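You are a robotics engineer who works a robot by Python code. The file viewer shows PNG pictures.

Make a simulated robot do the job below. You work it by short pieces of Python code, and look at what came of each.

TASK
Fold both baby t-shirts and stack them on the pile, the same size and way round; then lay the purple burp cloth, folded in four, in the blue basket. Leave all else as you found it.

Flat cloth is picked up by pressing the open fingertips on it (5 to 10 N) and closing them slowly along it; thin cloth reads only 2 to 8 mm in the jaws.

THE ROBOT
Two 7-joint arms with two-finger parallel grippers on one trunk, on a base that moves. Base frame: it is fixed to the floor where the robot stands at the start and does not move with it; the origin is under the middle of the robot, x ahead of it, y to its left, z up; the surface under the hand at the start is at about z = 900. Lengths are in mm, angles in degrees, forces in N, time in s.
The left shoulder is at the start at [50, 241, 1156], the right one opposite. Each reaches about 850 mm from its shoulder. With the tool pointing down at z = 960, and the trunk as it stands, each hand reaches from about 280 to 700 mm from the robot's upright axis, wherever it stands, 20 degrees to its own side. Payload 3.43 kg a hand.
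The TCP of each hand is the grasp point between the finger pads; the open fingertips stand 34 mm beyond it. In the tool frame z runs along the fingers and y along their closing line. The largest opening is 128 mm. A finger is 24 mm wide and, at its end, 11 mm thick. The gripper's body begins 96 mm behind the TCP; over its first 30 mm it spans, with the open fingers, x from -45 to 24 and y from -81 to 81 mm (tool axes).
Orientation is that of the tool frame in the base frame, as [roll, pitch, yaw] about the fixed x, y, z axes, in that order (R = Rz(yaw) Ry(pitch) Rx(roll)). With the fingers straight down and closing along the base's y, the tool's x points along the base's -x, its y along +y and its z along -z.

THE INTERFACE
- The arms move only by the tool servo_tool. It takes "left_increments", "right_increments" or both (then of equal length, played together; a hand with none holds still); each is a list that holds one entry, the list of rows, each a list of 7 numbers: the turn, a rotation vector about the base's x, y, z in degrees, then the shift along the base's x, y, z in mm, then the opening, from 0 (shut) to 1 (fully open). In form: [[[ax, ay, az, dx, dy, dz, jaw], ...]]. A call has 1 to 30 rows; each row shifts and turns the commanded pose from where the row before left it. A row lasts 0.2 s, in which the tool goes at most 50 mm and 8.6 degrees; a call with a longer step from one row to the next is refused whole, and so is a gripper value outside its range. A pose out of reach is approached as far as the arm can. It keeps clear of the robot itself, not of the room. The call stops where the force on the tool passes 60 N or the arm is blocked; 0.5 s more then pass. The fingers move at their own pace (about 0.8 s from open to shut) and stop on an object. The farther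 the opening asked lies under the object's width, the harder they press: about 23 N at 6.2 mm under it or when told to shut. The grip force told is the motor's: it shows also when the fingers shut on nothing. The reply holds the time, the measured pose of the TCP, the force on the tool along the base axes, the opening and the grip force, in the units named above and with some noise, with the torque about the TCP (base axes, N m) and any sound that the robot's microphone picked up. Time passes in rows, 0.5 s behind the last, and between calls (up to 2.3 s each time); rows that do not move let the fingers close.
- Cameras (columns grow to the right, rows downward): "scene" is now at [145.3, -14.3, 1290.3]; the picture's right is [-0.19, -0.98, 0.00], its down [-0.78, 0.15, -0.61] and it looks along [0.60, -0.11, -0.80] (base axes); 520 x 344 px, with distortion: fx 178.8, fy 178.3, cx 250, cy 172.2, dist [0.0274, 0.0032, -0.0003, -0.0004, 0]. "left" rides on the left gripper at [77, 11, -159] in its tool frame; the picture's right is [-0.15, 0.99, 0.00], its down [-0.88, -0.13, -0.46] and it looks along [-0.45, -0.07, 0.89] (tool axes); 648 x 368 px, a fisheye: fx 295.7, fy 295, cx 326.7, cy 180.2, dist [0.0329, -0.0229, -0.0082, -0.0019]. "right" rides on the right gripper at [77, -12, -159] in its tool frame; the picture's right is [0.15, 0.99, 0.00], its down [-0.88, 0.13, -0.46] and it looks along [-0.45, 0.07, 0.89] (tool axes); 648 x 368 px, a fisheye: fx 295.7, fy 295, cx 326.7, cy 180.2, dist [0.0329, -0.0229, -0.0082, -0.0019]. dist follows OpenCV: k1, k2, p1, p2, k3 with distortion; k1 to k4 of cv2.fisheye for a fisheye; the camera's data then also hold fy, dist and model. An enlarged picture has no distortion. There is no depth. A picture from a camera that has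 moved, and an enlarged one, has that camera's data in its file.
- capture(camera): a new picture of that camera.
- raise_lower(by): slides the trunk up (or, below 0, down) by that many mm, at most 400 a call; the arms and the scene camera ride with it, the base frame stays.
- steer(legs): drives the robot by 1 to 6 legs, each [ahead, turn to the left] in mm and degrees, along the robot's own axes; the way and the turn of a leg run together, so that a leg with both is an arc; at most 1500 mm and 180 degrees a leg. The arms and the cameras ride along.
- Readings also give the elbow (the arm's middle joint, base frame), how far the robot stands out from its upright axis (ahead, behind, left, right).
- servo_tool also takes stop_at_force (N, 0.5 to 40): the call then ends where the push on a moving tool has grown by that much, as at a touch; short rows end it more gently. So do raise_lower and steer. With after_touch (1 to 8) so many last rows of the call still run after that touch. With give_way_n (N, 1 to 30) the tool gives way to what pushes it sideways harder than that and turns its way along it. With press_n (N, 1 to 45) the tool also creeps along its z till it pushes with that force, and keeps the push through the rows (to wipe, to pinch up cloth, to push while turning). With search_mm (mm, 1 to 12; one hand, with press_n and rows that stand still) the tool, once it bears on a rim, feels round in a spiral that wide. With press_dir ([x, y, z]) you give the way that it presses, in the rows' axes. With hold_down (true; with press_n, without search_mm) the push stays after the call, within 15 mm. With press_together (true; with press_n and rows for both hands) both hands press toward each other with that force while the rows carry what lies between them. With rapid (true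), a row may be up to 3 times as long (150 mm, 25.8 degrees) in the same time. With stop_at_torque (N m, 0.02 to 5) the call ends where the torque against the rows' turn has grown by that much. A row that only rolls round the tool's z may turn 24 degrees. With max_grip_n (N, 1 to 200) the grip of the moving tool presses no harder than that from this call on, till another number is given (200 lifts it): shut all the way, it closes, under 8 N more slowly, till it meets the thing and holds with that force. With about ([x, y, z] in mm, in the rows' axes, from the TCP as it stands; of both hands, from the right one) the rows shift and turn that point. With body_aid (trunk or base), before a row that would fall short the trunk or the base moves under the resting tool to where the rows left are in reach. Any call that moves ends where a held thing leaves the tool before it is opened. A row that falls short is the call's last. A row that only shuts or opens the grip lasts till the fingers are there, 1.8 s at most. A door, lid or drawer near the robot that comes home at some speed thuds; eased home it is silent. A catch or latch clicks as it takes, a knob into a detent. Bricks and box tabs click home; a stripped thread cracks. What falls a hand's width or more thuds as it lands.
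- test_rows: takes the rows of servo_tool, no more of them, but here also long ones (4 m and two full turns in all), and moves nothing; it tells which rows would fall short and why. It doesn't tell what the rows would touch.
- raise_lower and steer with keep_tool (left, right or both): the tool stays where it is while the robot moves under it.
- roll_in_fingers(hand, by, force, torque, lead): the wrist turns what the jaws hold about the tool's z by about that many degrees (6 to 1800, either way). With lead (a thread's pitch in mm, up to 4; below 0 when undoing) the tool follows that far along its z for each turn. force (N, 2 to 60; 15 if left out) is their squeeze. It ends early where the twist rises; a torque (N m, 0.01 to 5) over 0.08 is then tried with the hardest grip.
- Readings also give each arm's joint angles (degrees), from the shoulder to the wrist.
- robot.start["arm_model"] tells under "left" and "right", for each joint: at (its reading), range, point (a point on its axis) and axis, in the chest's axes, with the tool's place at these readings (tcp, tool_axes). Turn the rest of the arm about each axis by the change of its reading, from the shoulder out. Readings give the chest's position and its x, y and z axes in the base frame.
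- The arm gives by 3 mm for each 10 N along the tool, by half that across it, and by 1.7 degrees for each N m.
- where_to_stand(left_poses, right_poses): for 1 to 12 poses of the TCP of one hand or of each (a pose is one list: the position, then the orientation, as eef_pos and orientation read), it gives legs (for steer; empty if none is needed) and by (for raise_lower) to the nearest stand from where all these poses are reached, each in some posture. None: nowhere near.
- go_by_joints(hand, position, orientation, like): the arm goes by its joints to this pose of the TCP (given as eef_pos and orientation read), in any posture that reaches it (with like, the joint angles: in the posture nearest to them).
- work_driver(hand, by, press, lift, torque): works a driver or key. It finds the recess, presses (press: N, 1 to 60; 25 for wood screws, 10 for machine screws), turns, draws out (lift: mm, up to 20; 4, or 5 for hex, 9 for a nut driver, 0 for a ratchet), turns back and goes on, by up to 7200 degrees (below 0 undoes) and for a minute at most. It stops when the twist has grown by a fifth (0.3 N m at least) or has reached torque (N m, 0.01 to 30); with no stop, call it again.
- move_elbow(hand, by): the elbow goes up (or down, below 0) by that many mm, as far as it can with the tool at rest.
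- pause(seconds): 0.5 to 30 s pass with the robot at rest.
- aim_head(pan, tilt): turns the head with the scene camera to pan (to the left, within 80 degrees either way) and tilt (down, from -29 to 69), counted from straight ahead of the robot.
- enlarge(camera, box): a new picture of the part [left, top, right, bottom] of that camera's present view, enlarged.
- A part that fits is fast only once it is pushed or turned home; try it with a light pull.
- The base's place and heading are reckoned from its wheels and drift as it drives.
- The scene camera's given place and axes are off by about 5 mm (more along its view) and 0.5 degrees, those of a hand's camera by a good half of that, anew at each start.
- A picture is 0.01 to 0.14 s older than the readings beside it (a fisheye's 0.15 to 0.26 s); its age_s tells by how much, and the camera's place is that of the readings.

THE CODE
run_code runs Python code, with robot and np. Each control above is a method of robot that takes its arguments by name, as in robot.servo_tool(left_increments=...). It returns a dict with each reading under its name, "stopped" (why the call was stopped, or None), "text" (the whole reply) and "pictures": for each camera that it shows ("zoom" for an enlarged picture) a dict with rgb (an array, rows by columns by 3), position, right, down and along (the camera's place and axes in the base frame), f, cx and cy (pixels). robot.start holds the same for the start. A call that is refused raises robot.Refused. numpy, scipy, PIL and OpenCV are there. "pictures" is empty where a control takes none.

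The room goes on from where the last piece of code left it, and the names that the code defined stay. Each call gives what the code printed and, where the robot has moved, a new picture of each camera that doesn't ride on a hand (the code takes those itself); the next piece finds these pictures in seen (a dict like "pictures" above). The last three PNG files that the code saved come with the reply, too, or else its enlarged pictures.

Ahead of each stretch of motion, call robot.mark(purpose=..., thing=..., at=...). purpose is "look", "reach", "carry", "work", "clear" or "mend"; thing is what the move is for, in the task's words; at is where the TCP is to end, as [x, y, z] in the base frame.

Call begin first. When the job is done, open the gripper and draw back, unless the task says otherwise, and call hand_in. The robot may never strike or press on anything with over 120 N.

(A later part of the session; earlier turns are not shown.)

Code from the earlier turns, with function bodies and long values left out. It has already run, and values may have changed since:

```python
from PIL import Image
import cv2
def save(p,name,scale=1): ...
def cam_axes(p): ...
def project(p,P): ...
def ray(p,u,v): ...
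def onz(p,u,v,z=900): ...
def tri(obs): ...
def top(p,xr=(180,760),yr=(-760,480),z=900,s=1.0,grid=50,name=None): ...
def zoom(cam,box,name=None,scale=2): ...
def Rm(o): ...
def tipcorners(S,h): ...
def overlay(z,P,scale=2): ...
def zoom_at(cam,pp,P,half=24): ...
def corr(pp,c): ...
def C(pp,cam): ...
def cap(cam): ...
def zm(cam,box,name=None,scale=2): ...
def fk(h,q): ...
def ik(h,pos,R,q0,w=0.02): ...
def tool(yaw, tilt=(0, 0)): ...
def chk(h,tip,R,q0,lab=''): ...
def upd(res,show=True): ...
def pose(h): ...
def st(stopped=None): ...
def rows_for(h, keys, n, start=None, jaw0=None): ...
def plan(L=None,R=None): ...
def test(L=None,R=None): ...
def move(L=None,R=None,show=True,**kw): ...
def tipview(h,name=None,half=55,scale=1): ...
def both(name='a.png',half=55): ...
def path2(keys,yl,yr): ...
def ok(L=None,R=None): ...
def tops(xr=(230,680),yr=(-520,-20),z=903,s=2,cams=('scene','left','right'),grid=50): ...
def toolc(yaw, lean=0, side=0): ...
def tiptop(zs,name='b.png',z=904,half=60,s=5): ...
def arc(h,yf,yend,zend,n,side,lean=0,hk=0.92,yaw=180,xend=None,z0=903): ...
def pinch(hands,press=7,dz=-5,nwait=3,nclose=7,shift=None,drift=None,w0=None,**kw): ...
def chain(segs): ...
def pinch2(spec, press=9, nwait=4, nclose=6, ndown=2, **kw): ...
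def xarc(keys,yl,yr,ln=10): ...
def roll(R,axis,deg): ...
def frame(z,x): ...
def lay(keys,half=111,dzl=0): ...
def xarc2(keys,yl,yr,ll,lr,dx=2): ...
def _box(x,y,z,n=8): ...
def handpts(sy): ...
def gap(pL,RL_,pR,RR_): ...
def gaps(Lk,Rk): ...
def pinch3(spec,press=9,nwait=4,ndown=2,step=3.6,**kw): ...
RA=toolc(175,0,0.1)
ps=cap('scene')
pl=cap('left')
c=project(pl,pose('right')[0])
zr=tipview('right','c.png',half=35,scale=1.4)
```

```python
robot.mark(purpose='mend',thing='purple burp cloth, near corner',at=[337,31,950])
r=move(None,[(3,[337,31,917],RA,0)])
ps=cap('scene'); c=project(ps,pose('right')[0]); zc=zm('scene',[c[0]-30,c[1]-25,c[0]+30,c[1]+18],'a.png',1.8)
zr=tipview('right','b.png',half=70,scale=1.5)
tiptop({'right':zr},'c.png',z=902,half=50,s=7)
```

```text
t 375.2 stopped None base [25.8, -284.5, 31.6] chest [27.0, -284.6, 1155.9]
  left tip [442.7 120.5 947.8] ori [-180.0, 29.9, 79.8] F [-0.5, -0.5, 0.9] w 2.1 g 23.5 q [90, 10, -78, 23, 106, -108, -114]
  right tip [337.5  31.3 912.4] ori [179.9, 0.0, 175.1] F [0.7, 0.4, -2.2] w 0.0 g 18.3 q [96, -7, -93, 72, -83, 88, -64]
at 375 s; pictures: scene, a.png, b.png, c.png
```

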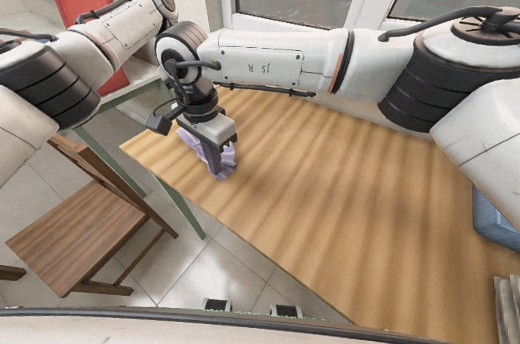

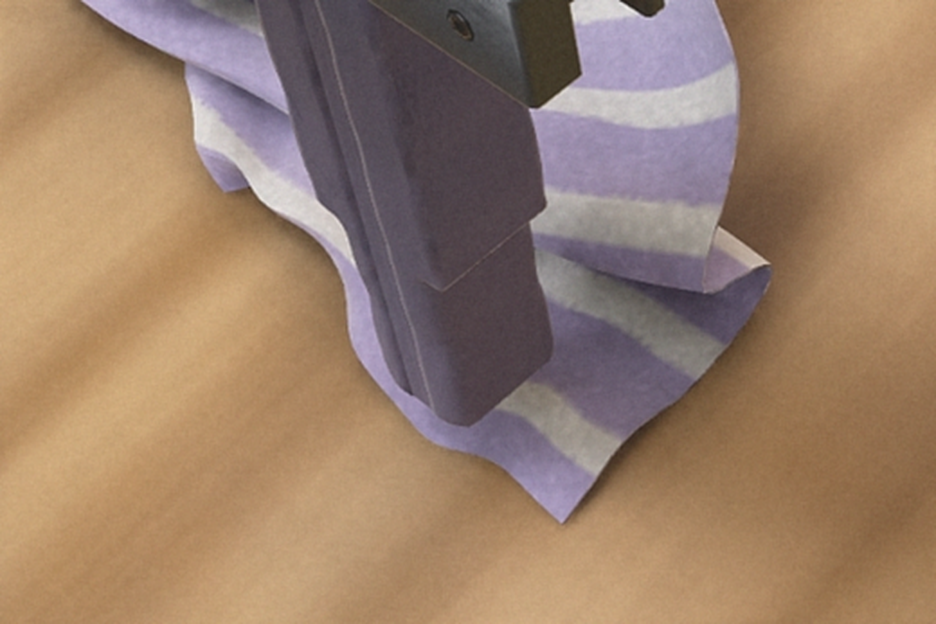

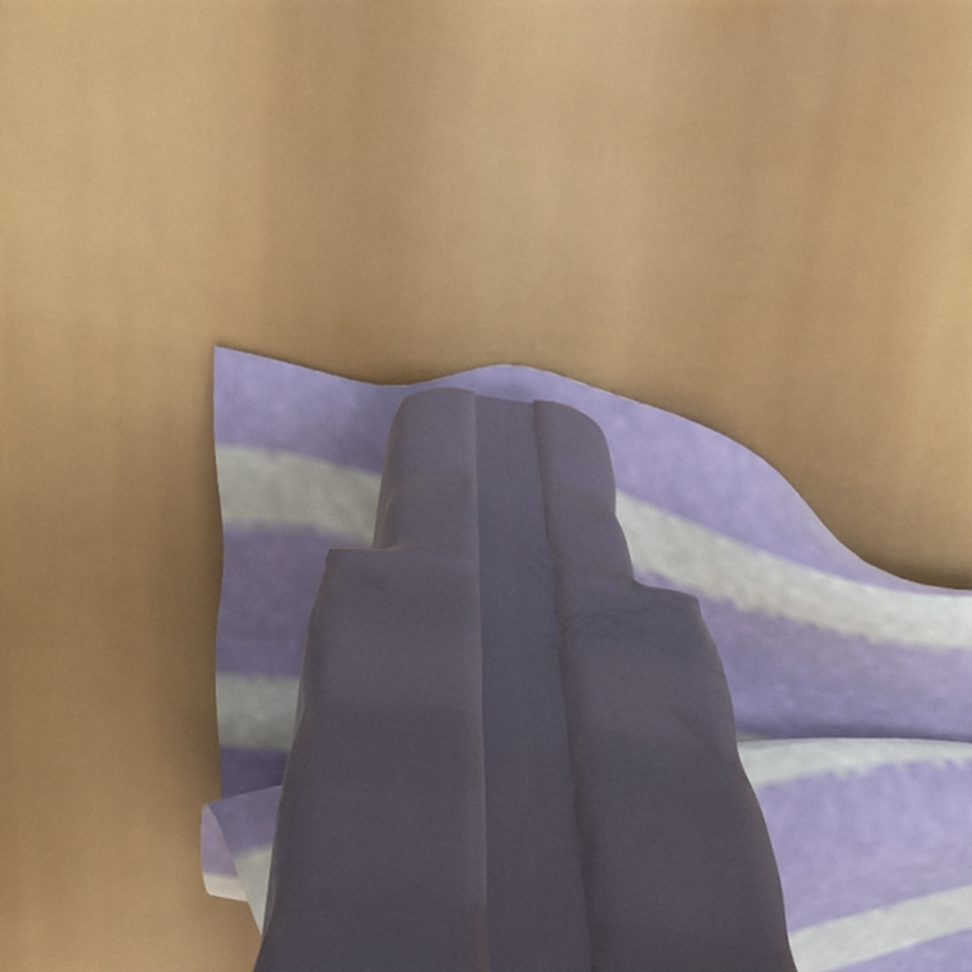

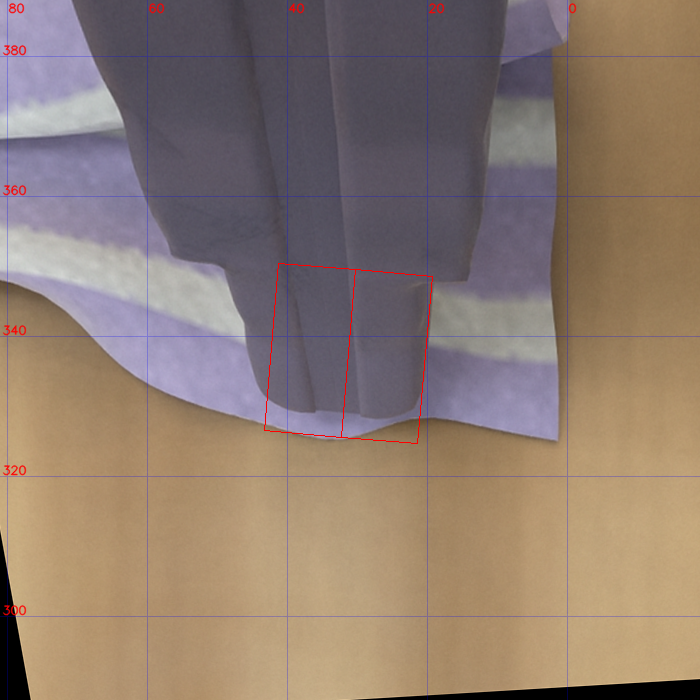

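```python
RA=toolc(176,0,0.0)
robot.mark(purpose='mend',thing='purple burp cloth, near corner',at=[340,26,936])
move(None,[(3,[340,26,912],RA,37)],show=False)
r=pinch3({'right':([340,26,903],RA)},press=7,nwait=4,ndown=2,step=3.1)
zr=tipview('right','b.png',half=70,scale=1.5)
ps=cap('scene'); c=project(ps,pose('right')[0]); zc=zm('scene',[c[0]-30,c[1]-25,c[0]+30,c[1]+18],'a.png',1.8)
```

```text
t 380.2 stopped None base [25.8, -284.5, 31.6] chest [26.7, -284.8, 1156.0]
  left tip [442.4 120.4 947.7] ori [-180.0, 29.9, 79.8] F [-0.7, -1.8, 0.3] w 2.1 g 22.8 q [90, 10, -78, 23, 106, -108, -114]
  right tip [339.5  26.7 901.2] ori [179.6, 0.0, 175.9] F [0.2, 1.5, 7.5] w 2.1 g 22.9 q [95, -6, -94, 74, -84, 87, -65]
at 380 s; pictures: scene, b.png, a.png
```

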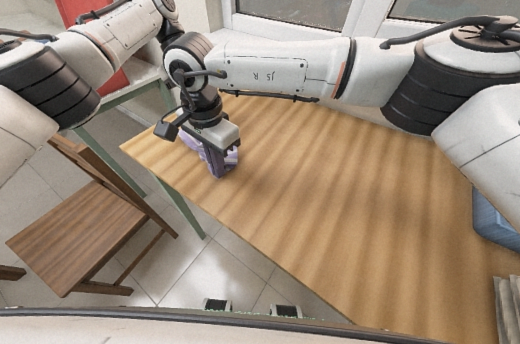

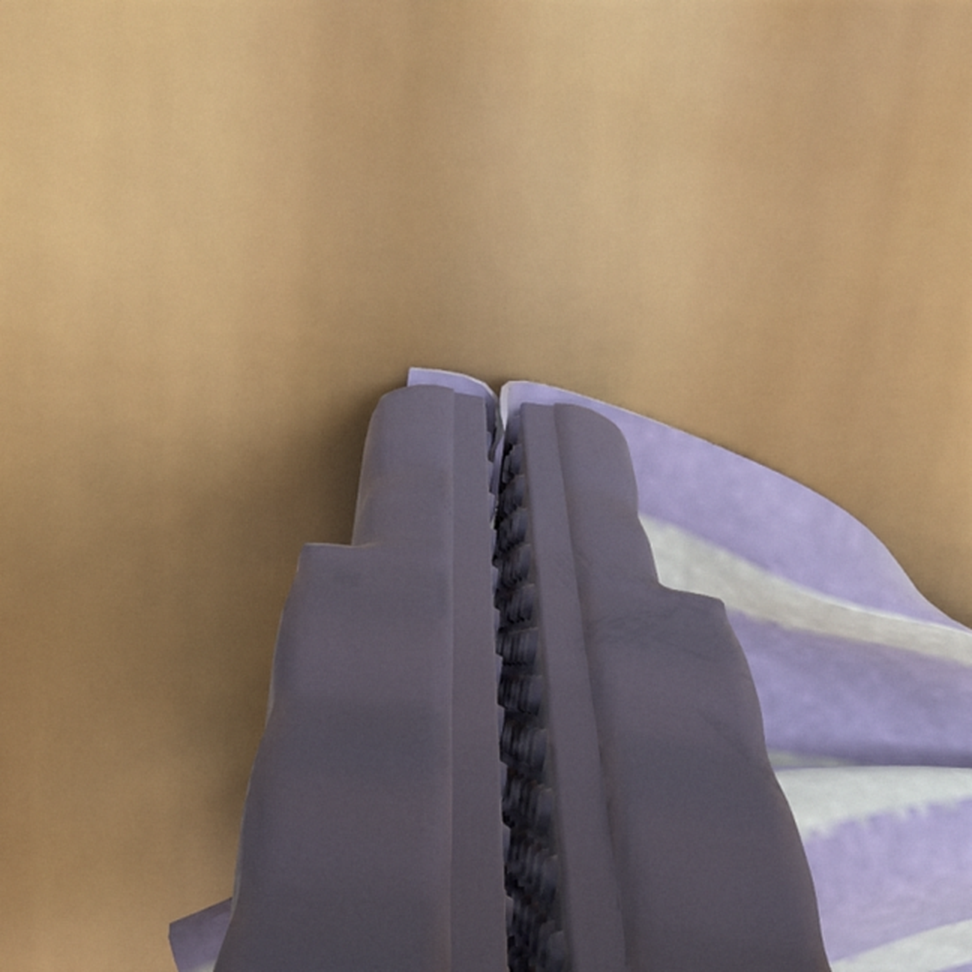

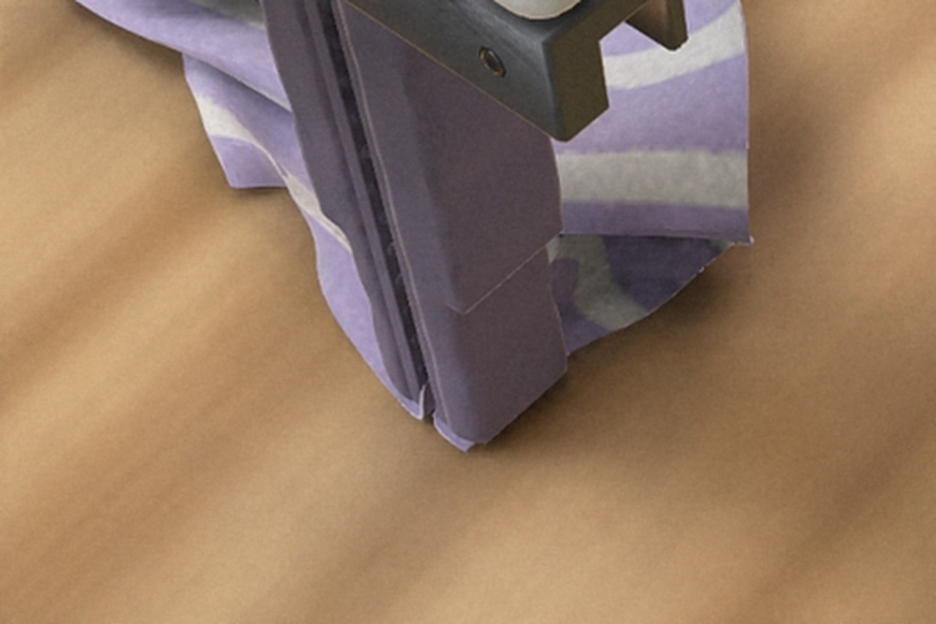

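```python
TH=80.; CC=np.array([415.,-46.])
def cf():
    t=np.radians(TH); return np.array([np.cos(t),np.sin(t)]),np.array([np.sin(t),-np.cos(t)])
def Wp(u,v,z):
    eu,ev=cf(); q=CC+u*eu+v*ev; return [q[0],q[1],z]
def UV(p):
    eu,ev=cf(); d=np.array(p[:2])-CC; return np.array([d@eu,d@ev,p[2]]).round(1)
def ori(yaw,out,fw,h):
    # yaw, then tilt: fingers lean inward along u by out, and toward +v by fw
    eu,ev=cf(); d=(-eu if h=='left' else eu)*np.tan(np.radians(out))+ev*np.tan(np.radians(fw))
    n=np.linalg.norm(d); 
    return tool(yaw) if n<1e-9 else tool(yaw,tuple(d/n*np.degrees(np.arctan(n))))
print(UV(pose('left')[0]),UV(pose('right')[0]))
Lk=[(5,Wp(160,10,1000),ori(82,24,10,'left'),0),(12,Wp(128,25,1130),ori(84,18,28,'left'),0),(19,Wp(103,45,1225),ori(84,15,38,'left'),0)]
Rk=[(5,Wp(15,-65,975),ori(192,8,0,'right'),0),(12,Wp(-60,0,1115),ori(218,22,12,'right'),0),(19,Wp(-103,45,1213),ori(235,32,22,'right'),0)]
print(gaps(Lk,Rk)); print(ok(Lk,Rk))
```

```text
[168.6  -1.9 947.7] [ 58.5 -87.  901.2]
[55, 61, 68, 74, 80, 86, 95, 104, 115, 125, 135, 142, 146, 150, 155, 158, 161, 164, 165]
every row is in reach
True
at 380 s; pictures: scene
```

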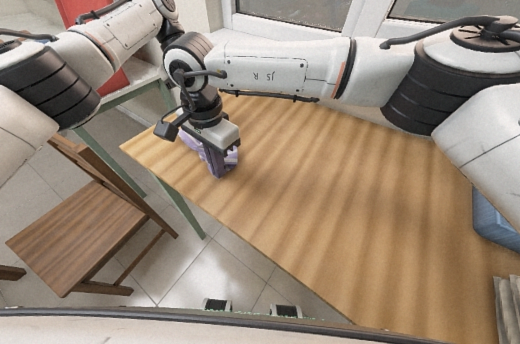

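```python
robot.mark(purpose='work',thing='purple burp cloth, spreading',at=list(Wp(-120,35,1240)))
r=move(Lk,Rk)
ps=cap('scene'); save(ps,'a.png',2.5)
pl=cap('left'); pr=cap('right'); Image.fromarray(np.vstack([pl['rgb'],pr['rgb']]).astype(np.uint8)).resize((972,1104),Image.LANCZOS).save('c.png')
```

```text
t 384.5 stopped None base [25.8, -284.5, 31.6] chest [27.0, -284.5, 1156.4]
  left tip [ 477.    47.9 1225.1] ori [142.4, 14.8, 79.0] F [-1.5, -3.6, 3.1] w 2.1 g 22.9 q [107, 29, -63, 76, 103, -88, -73]
  right tip [ 441.6 -155.5 1210.8] ori [-173.4, 36.1, -122.8] F [1.0, 2.1, -0.5] w 2.1 g 23.3 q [122, 38, -68, 116, -82, 101, -122]
at 385 s; pictures: scene, a.png, c.png
```

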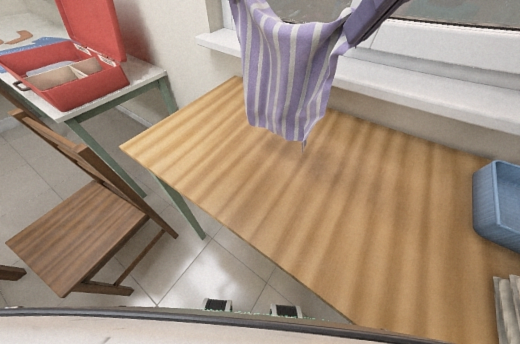

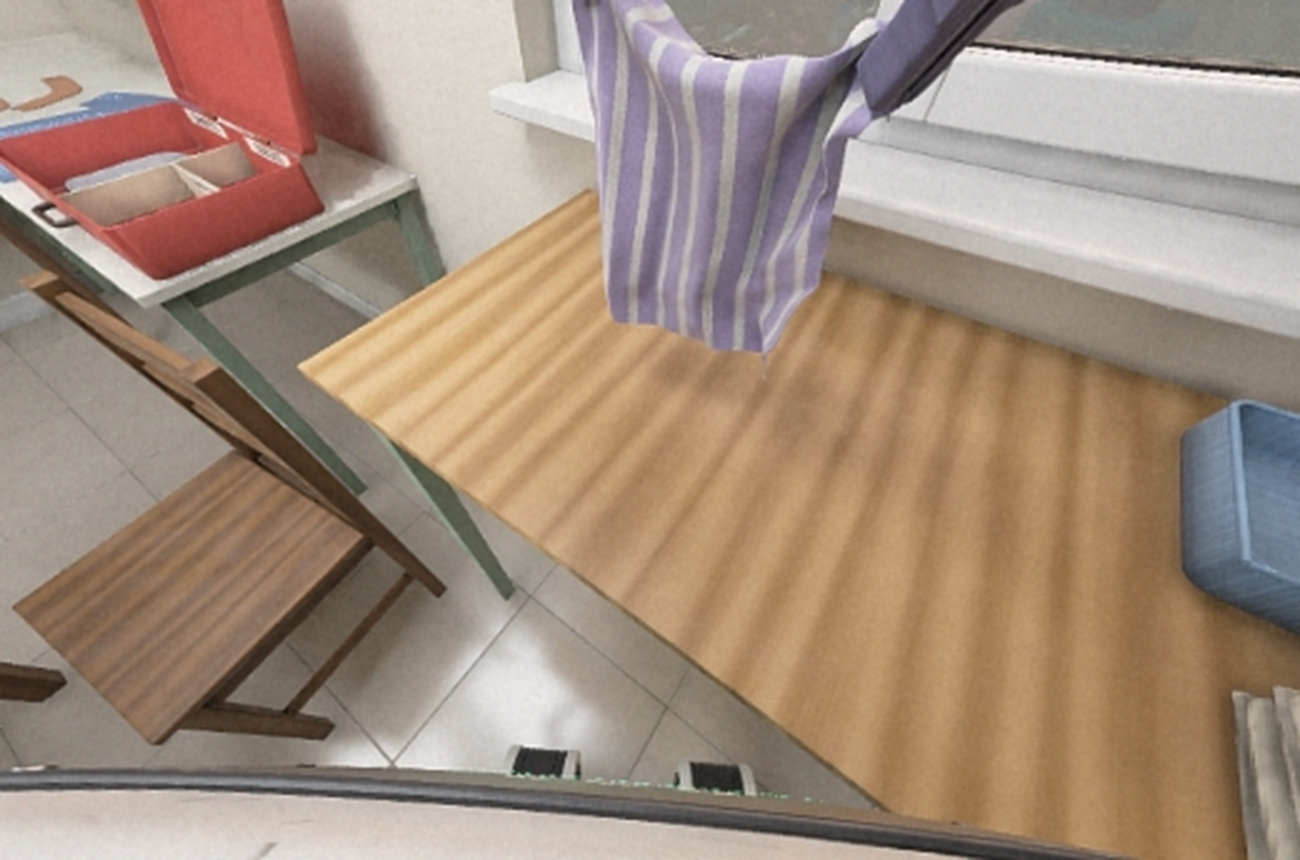

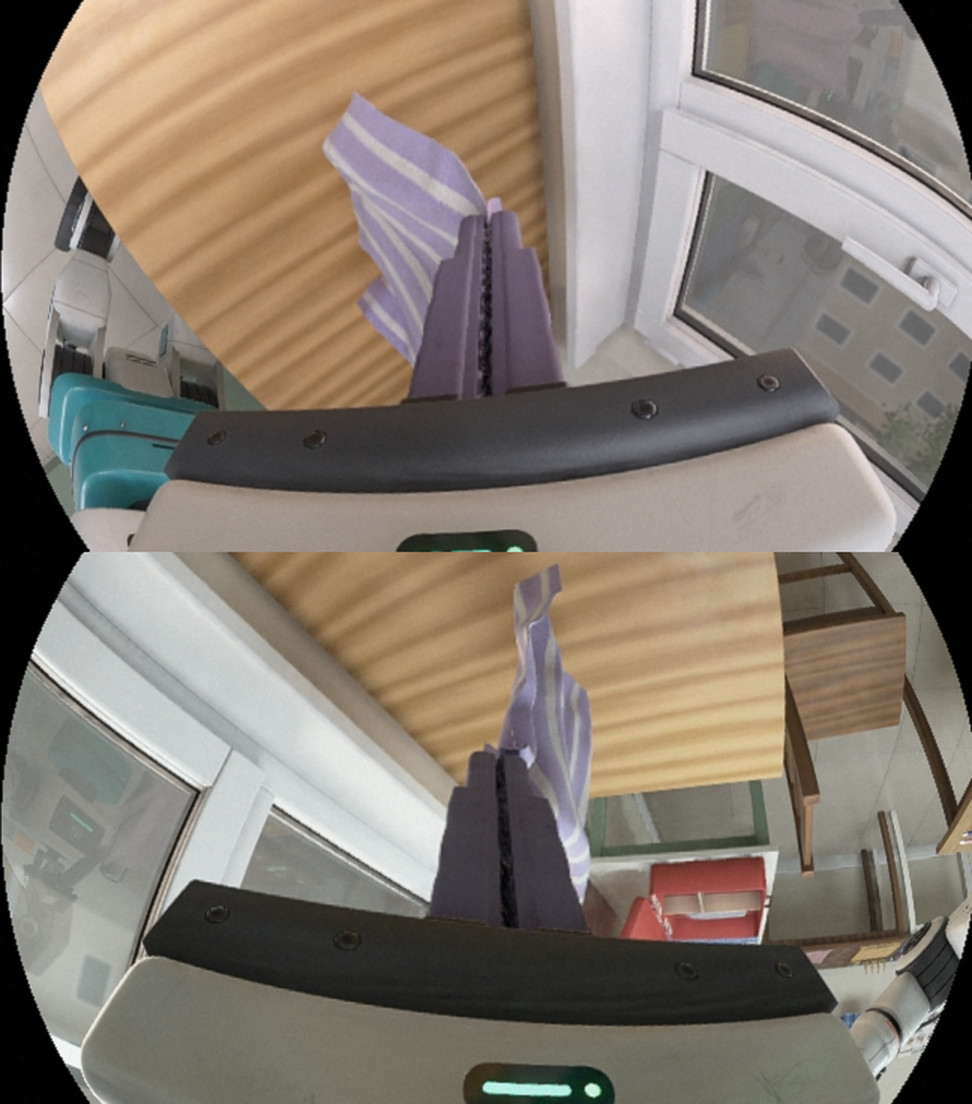

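```python
zs=zm('scene',[222,0,362,160],'a.png',2.2)
zl=zm('left',[190,40,350,260],'b.png',1.4)
zr=zm('right',[300,0,410,240],'c.png',1.4)
for n,o in {'bottom L':[(ps,612/2.5,320/2.5),(pl,355/1.5,93/1.5)],'bottom R':[(ps,764/2.5,380/2.5),(pr,557/1.5,(565-552)/1.5)]}.items():
    X,e=tri(o); print(n,X.round(1),UV(X),np.round(e,1))
```

```text
bottom L [509.7  46.2 945. ] [107.3  77.3 945. ] [16.3 16.3]
bottom R [ 427.9 -153.  1017.8] [-103.2   31.2 1017.8] [0.4 0.4]
at 387 s; pictures: a.png, b.png, c.png
```

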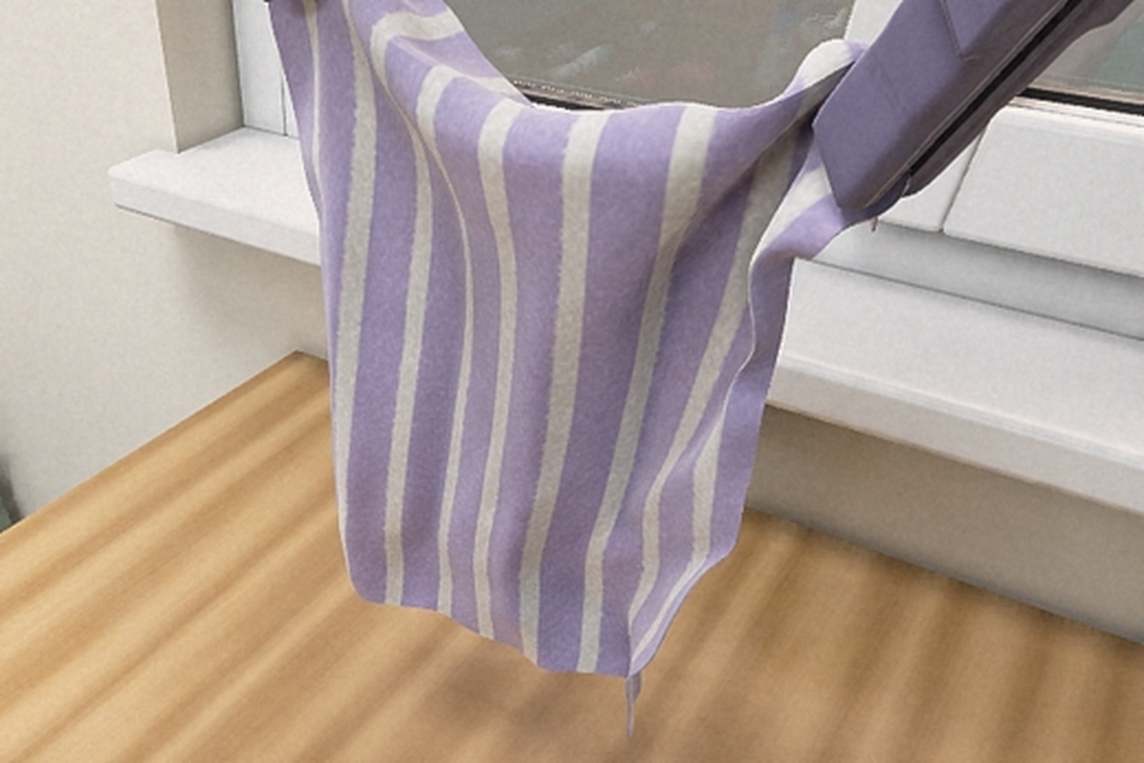

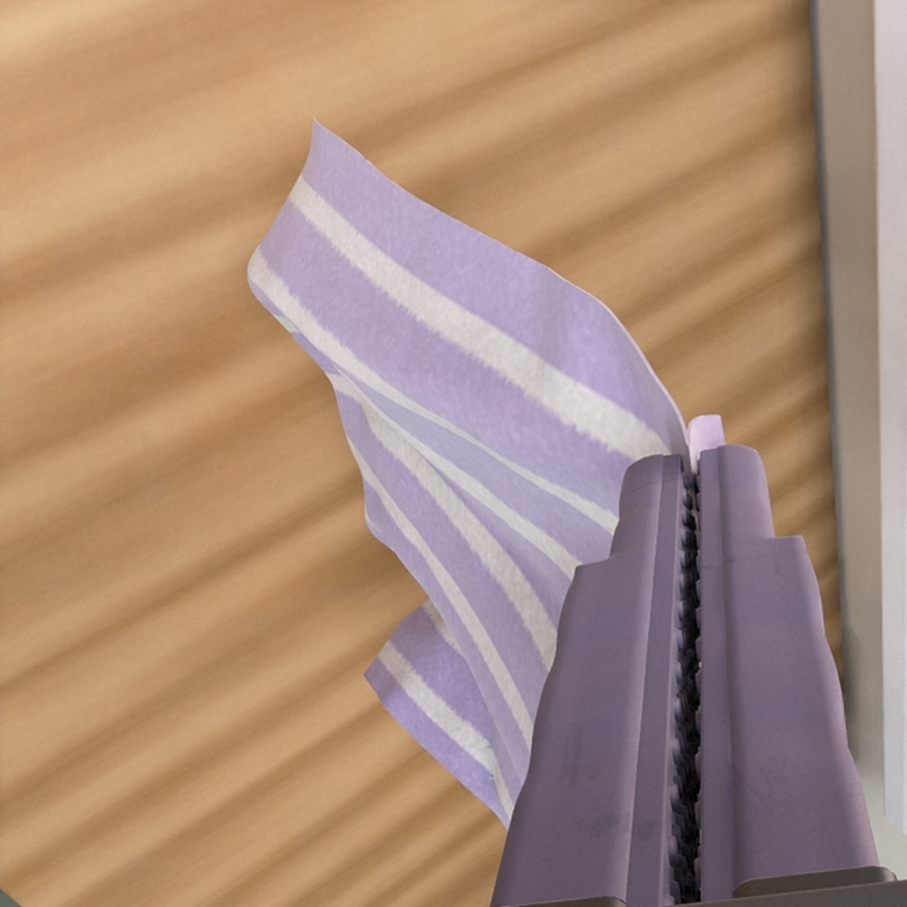

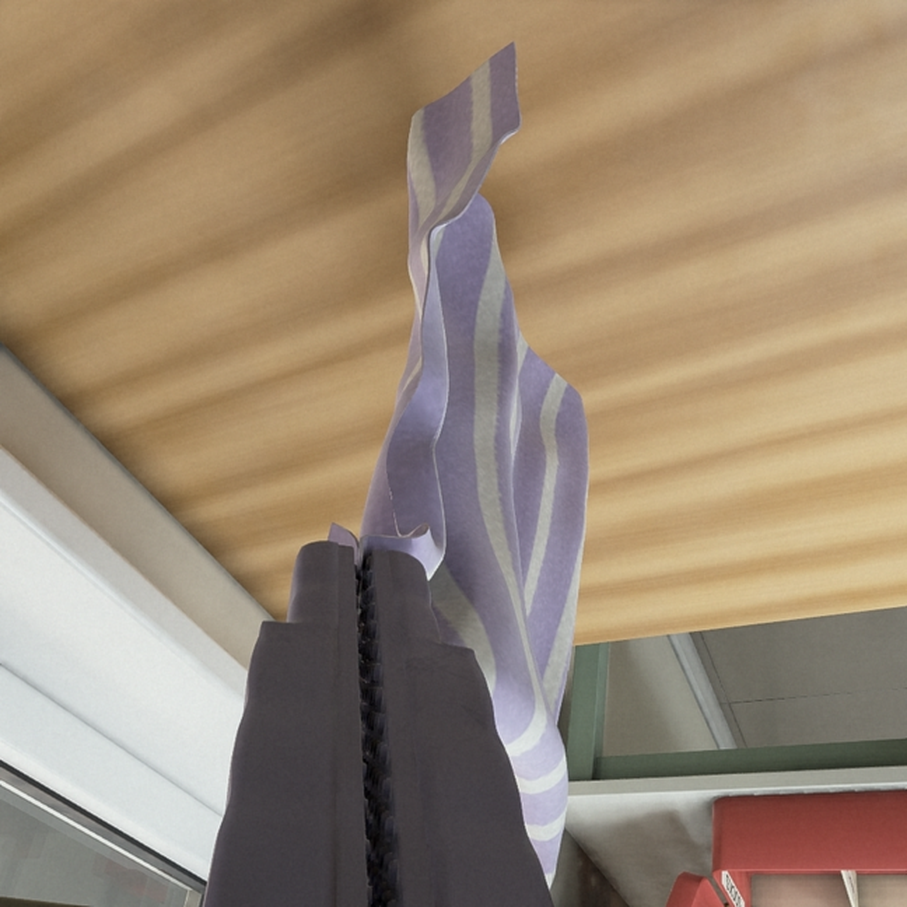

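```python
Lk=[(4,Wp(108,85,1190),ori(82,8,40,'left'),0),(8,Wp(110,120,1142),ori(80,4,42,'left'),0)]
Rk=[(4,Wp(-108,85,1178),ori(243,18,28,'right'),0),(8,Wp(-110,120,1130),ori(250,8,32,'right'),0)]
print(gaps(Lk,Rk))
if ok(Lk,Rk):
    robot.mark(purpose='work',thing='purple burp cloth, spreading',at=list(Wp(-114,102,1159)))
    r=move(Lk,Rk)
    ps=cap('scene'); zs=zm('scene',[232,10,372,170],'a.png',2.2)
    pl=cap('left'); pr=cap('right'); Image.fromarray(np.vstack([pl['rgb'],pr['rgb']]).astype(np.uint8)).resize((972,1104),Image.LANCZOS).save('c.png')
```

```text
[167, 165, 156, 150, 145, 140, 137, 136]
every row is in reach
t 389.3 stopped None base [25.8, -284.5, 31.6] chest [27.1, -284.6, 1156.1]
  left tip [ 552.6   40.6 1141.5] ori [138.0, 2.8, 78.7] F [-0.3, -1.2, 3.9] w 2.1 g 22.8 q [101, 25, -72, 81, 88, -73, -74]
  right tip [ 514.8 -175.7 1129. ] ori [-149.4, 12.3, -106.8] F [0.8, 3.6, 1.2] w 2.1 g 23.1 q [130, 30, -97, 109, -85, 100, -145]
at 390 s; pictures: scene, a.png, c.png
```

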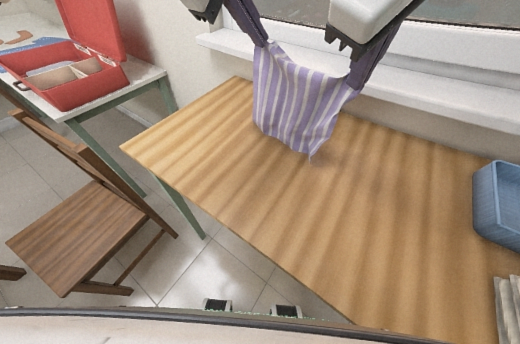

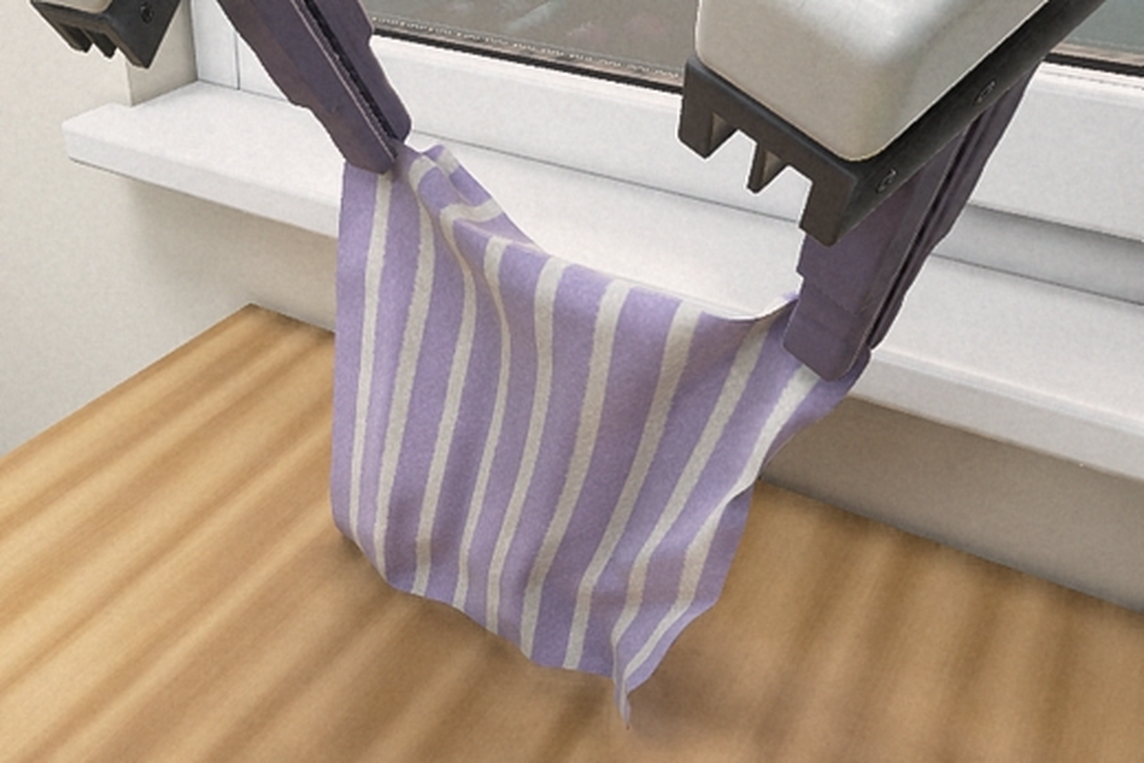

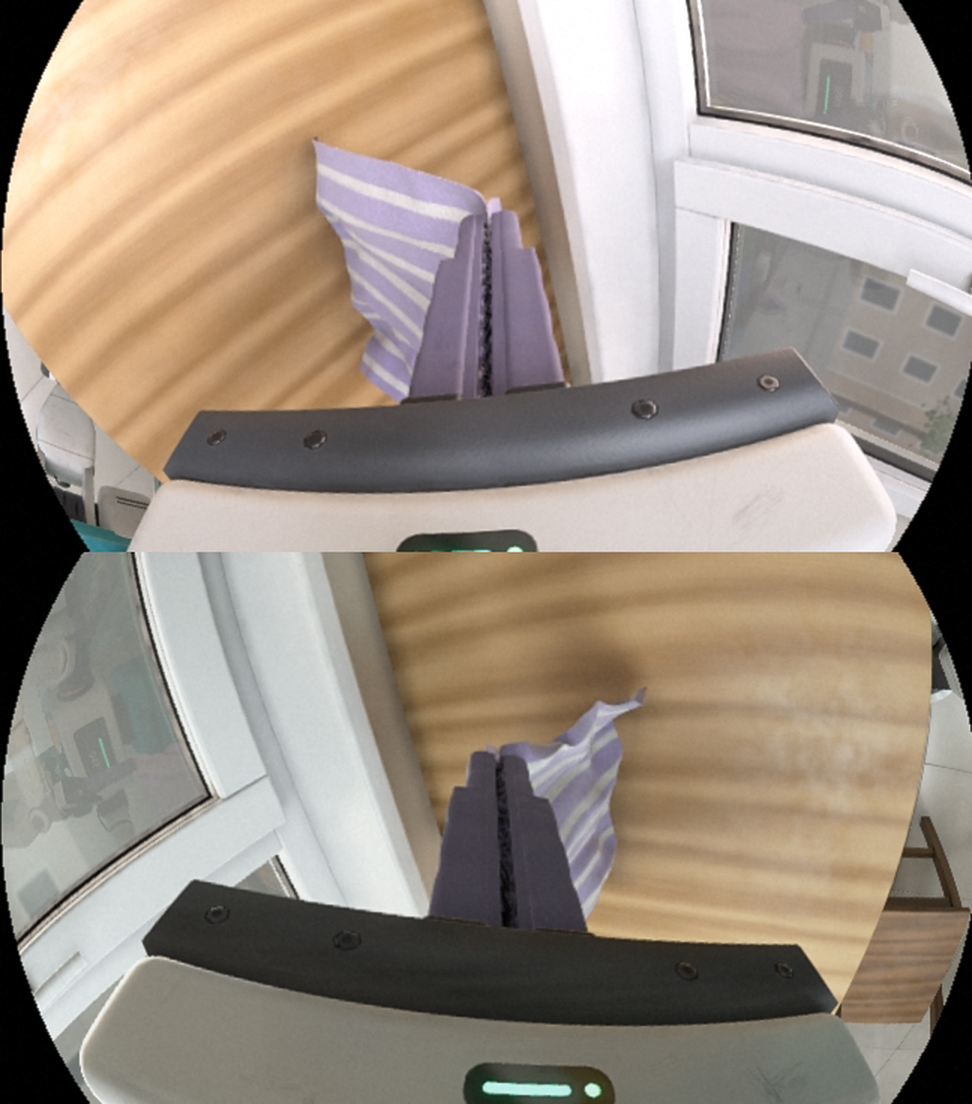

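```python
def onv(p,u,v,v0):
    eu,ev=cf(); n=np.r_[ev,0]; r=ray(p,u,v); P0=np.r_[CC,0]+v0*n
    return p['position']+r*((P0-p['position'])@n)/(r@n)
k=2.2
pts=[(386,176),(425,190),(455,215),(497,243),(553,262),(617,283),(688,307),(762,322),(810,370)]
U=np.array([UV(onv(zs,a/k,b/k,112)) for a,b in pts]); print(U); print(np.linalg.norm(np.diff(U,axis=0),axis=1))
for n,o in {'bottom L':[(zs,338/k,528/k),(pl,316/1.5,139/1.5)],'bottom R':[(zs,629/k,728/k),(pr,645/1.5,(688-552)/1.5),(pl,361/1.5,370/1.5)]}.items():
    X,e=tri(o); print(n,X.round(1),UV(X),np.round(e,1))
```

```text
[[  97.5  112.  1134.3]
 [  74.2  112.  1134.4]
 [  56.2  112.  1129.2]
 [  32.1  112.  1124.6]
 [   3.   112.  1125.5]
 [ -27.7  112.  1126.6]
 [ -59.3  112.  1127.6]
 [ -88.2  112.  1131.7]
 [-111.   112.  1122.3]]
[23.3  18.74 24.54 29.11 30.72 31.62 29.19 24.66]
bottom L [563.8  67.9 912.2] [138.  126.8 912.2] [0.3 0.3]
bottom R [ 494.9 -163.6  922.9] [-101.9   99.1  922.9] [5.  1.6 4.5]
at 390 s; pictures: none, as the robot has not moved
```

```python
def two(keys,half,yl=80,yr=250):
    return ([(t,Wp(half,v+dv,z+dz),ori(yl,ol,fl,'left'),j) for t,v,z,dv,dz,ol,fl,orr,fr,j in keys],
            [(t,Wp(-half,v,z),ori(yr,orr,fr,'right'),j) for t,v,z,dv,dz,ol,fl,orr,fr,j in keys])
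Lk,Rk=two([(3,112,1112,0,10,4,41,7,30,0),(7,62,1068,0,11,4,36,6,22,0),(11,0,1018,-3,11,4,28,6,14,0),(15,-60,975,-6,9,4,20,6,6,0),(18,-100,955,-8,8,4,14,6,0,0)],116)
print(gaps(Lk,Rk))
if ok(Lk,Rk):
    robot.mark(purpose='work',thing='purple burp cloth, laying flat',at=list(Wp(-119,-100,989)))
    r=move(Lk,Rk)
    P=tops(xr=(250,600),yr=(-230,150),z=903,s=2.2)
```

```text
[139, 143, 147, 148, 148, 147, 147, 147, 148, 148, 149, 149, 149, 150, 150, 151, 151, 151]
every row is in reach
t 394.3 stopped None base [25.8, -284.5, 31.6] chest [27.1, -284.7, 1155.9]
  left tip [328.7  86.6 963. ] ori [166.3, 3.6, 79.7] F [0.1, -1.1, 0.8] w 2.1 g 22.8 q [91, 50, -79, 113, 94, -87, -68]
  right tip [ 295.3 -142.8  955.9] ori [178.6, 5.9, -110.1] F [1.4, 2.3, -0.5] w 2.1 g 23.0 q [112, 22, -95, 125, -76, 77, -116]
at 394 s; pictures: scene, a.png, b.png, c.png
```

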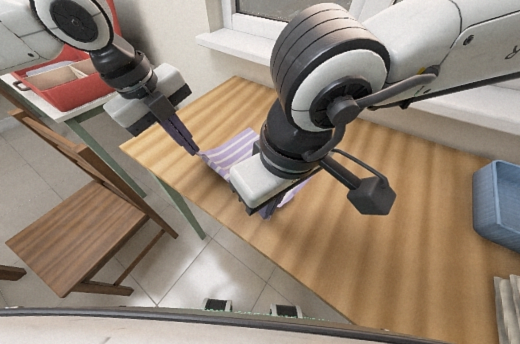

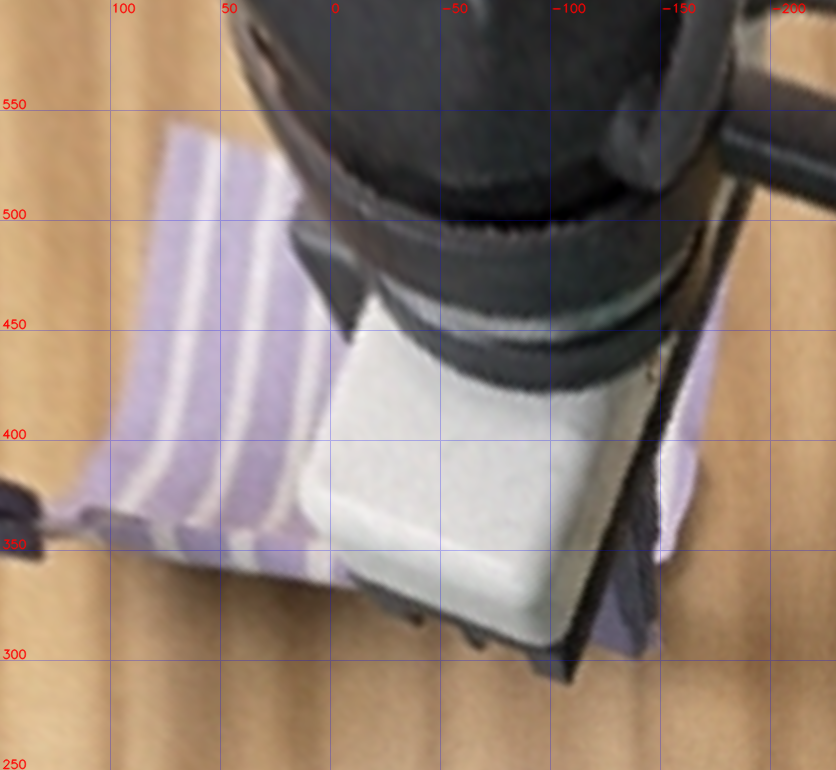

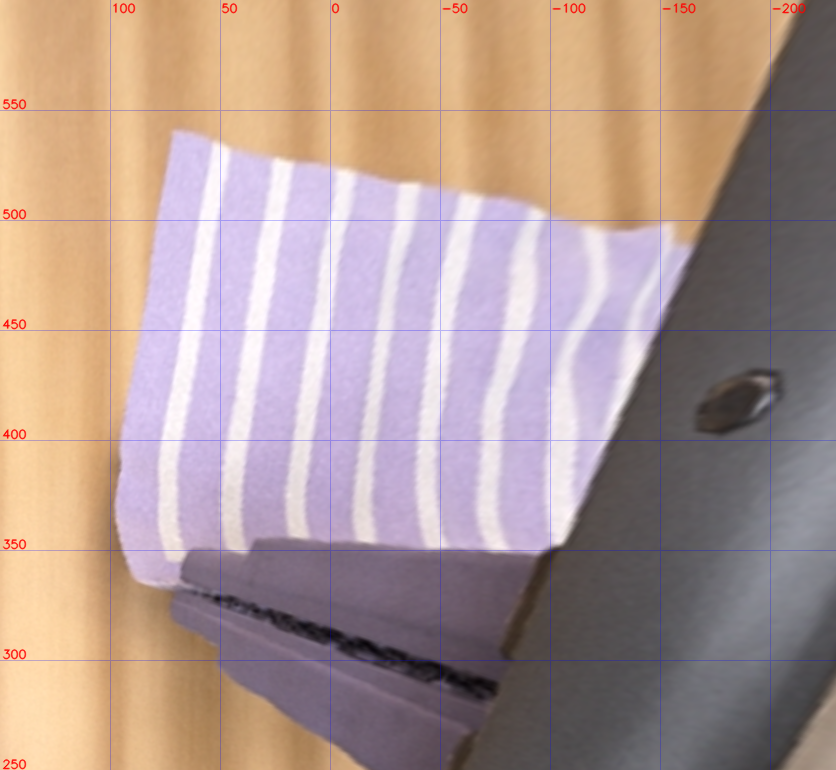

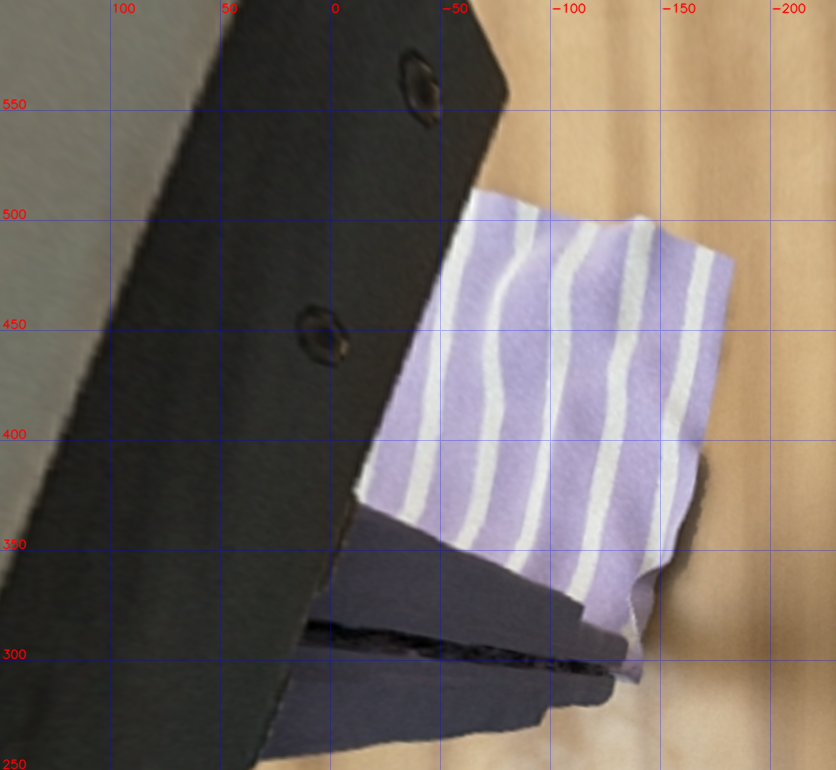

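```python
print(UV([541,72,902]),UV([482,-183,902]))
Lk=[(4,Wp(117,-55,982),ori(80,4,12,'left'),0),(8,Wp(119,8,972),ori(80,4,12,'left'),0),(12,Wp(120,52,940),ori(80,3,12,'left'),0),(15,Wp(120,64,914),ori(80,2,12,'left'),0)]
Rk=[(4,Wp(-114,-62,972),ori(251,5,3,'right'),0),(8,Wp(-112,-12,962),ori(252,4,7,'right'),0),(12,Wp(-110,26,935),ori(253,3,10,'right'),0),(15,Wp(-109,37,914),ori(253,2,12,'right'),0)]
print(gaps(Lk,Rk))
def topuv(p,ur=(-170,180),vr=(-90,140),z=903,s=3,name=None,grid=20):
    eu,ev=cf(); vs=np.arange(vr[1],vr[0],-1/s); us=np.arange(ur[1],ur[0],-1/s)
    V,U=np.meshgrid(vs,us,indexing='ij'); XY=CC+U[...,None]*eu+V[...,None]*ev
    uv=project(p,np.concatenate([XY,np.full(U.shape+(1,),float(z))],-1)).astype(np.float32)
    im=cv2.remap(np.ascontiguousarray(p['rgb']).astype(np.uint8),uv[...,0],uv[...,1],cv2.INTER_CUBIC); ov=im.copy()
    gv=range(int(np.ceil(vr[0]/grid)*grid),int(vr[1]),grid); gu=range(int(np.ceil(ur[0]/grid)*grid),int(ur[1]),grid)
    for v in gv: r_=int(round((vr[1]-v)*s)); cv2.line(ov,(0,r_),(im.shape[1],r_),(0,0,255),1)
    for u in gu: c_=int(round((ur[1]-u)*s)); cv2.line(ov,(c_,0),(c_,im.shape[0]),(0,0,255),1)
    im=cv2.addWeighted(ov,0.2,im,0.8,0)
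    for v in gv: cv2.putText(im,str(v),(2,int(round((vr[1]-v)*s))-2),0,0.4,(255,0,0),1,cv2.LINE_AA)
    for u in gu: cv2.putText(im,str(u),(int(round((ur[1]-u)*s))+1,12),0,0.4,(255,0,0),1,cv2.LINE_AA)
    if name: Image.fromarray(im).save(name)
    return im
def zscene(P,half,name=None,scale=2):
    ps=cap('scene'); c=project(ps,np.array(P,float)); return zm('scene',[c[0]-half,c[1]-half*0.8,c[0]+half,c[1]+half*0.8],name,scale)
if ok(Lk,Rk):
    robot.mark(purpose='work',thing='purple burp cloth, first fold',at=list(Wp(-110,30,947)))
    r=move(Lk,Rk)
    pl=cap('left'); pr=cap('right'); zs=zscene(Wp(0,30,903),80)
    topuv(zs,name='a.png'); topuv(pl,name='b.png'); topuv(pr,name='c.png')
```

```text
[138.1 103.6 902. ] [-123.3   89.8  902. ]
[150, 150, 149, 149, 148, 148, 148, 147, 147, 145, 143, 141, 138, 136, 134]
every row is in reach
t 397.9 stopped None base [25.8, -284.5, 31.6] chest [27.0, -284.6, 1156.3]
  left tip [499.3  61.5 914.2] ori [167.7, 2.2, 79.7] F [-1.7, -1.5, 1.5] w 2.1 g 23.1 q [89, 18, -85, 71, 88, -82, -79]
  right tip [ 432.8 -159.1  913.8] ori [-168.1, 3.2, -106.5] F [-0.7, 2.3, 0.3] w 2.1 g 23.2 q [109, 27, -106, 116, -89, 83, -134]
at 398 s; pictures: scene, a.png, b.png, c.png
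```

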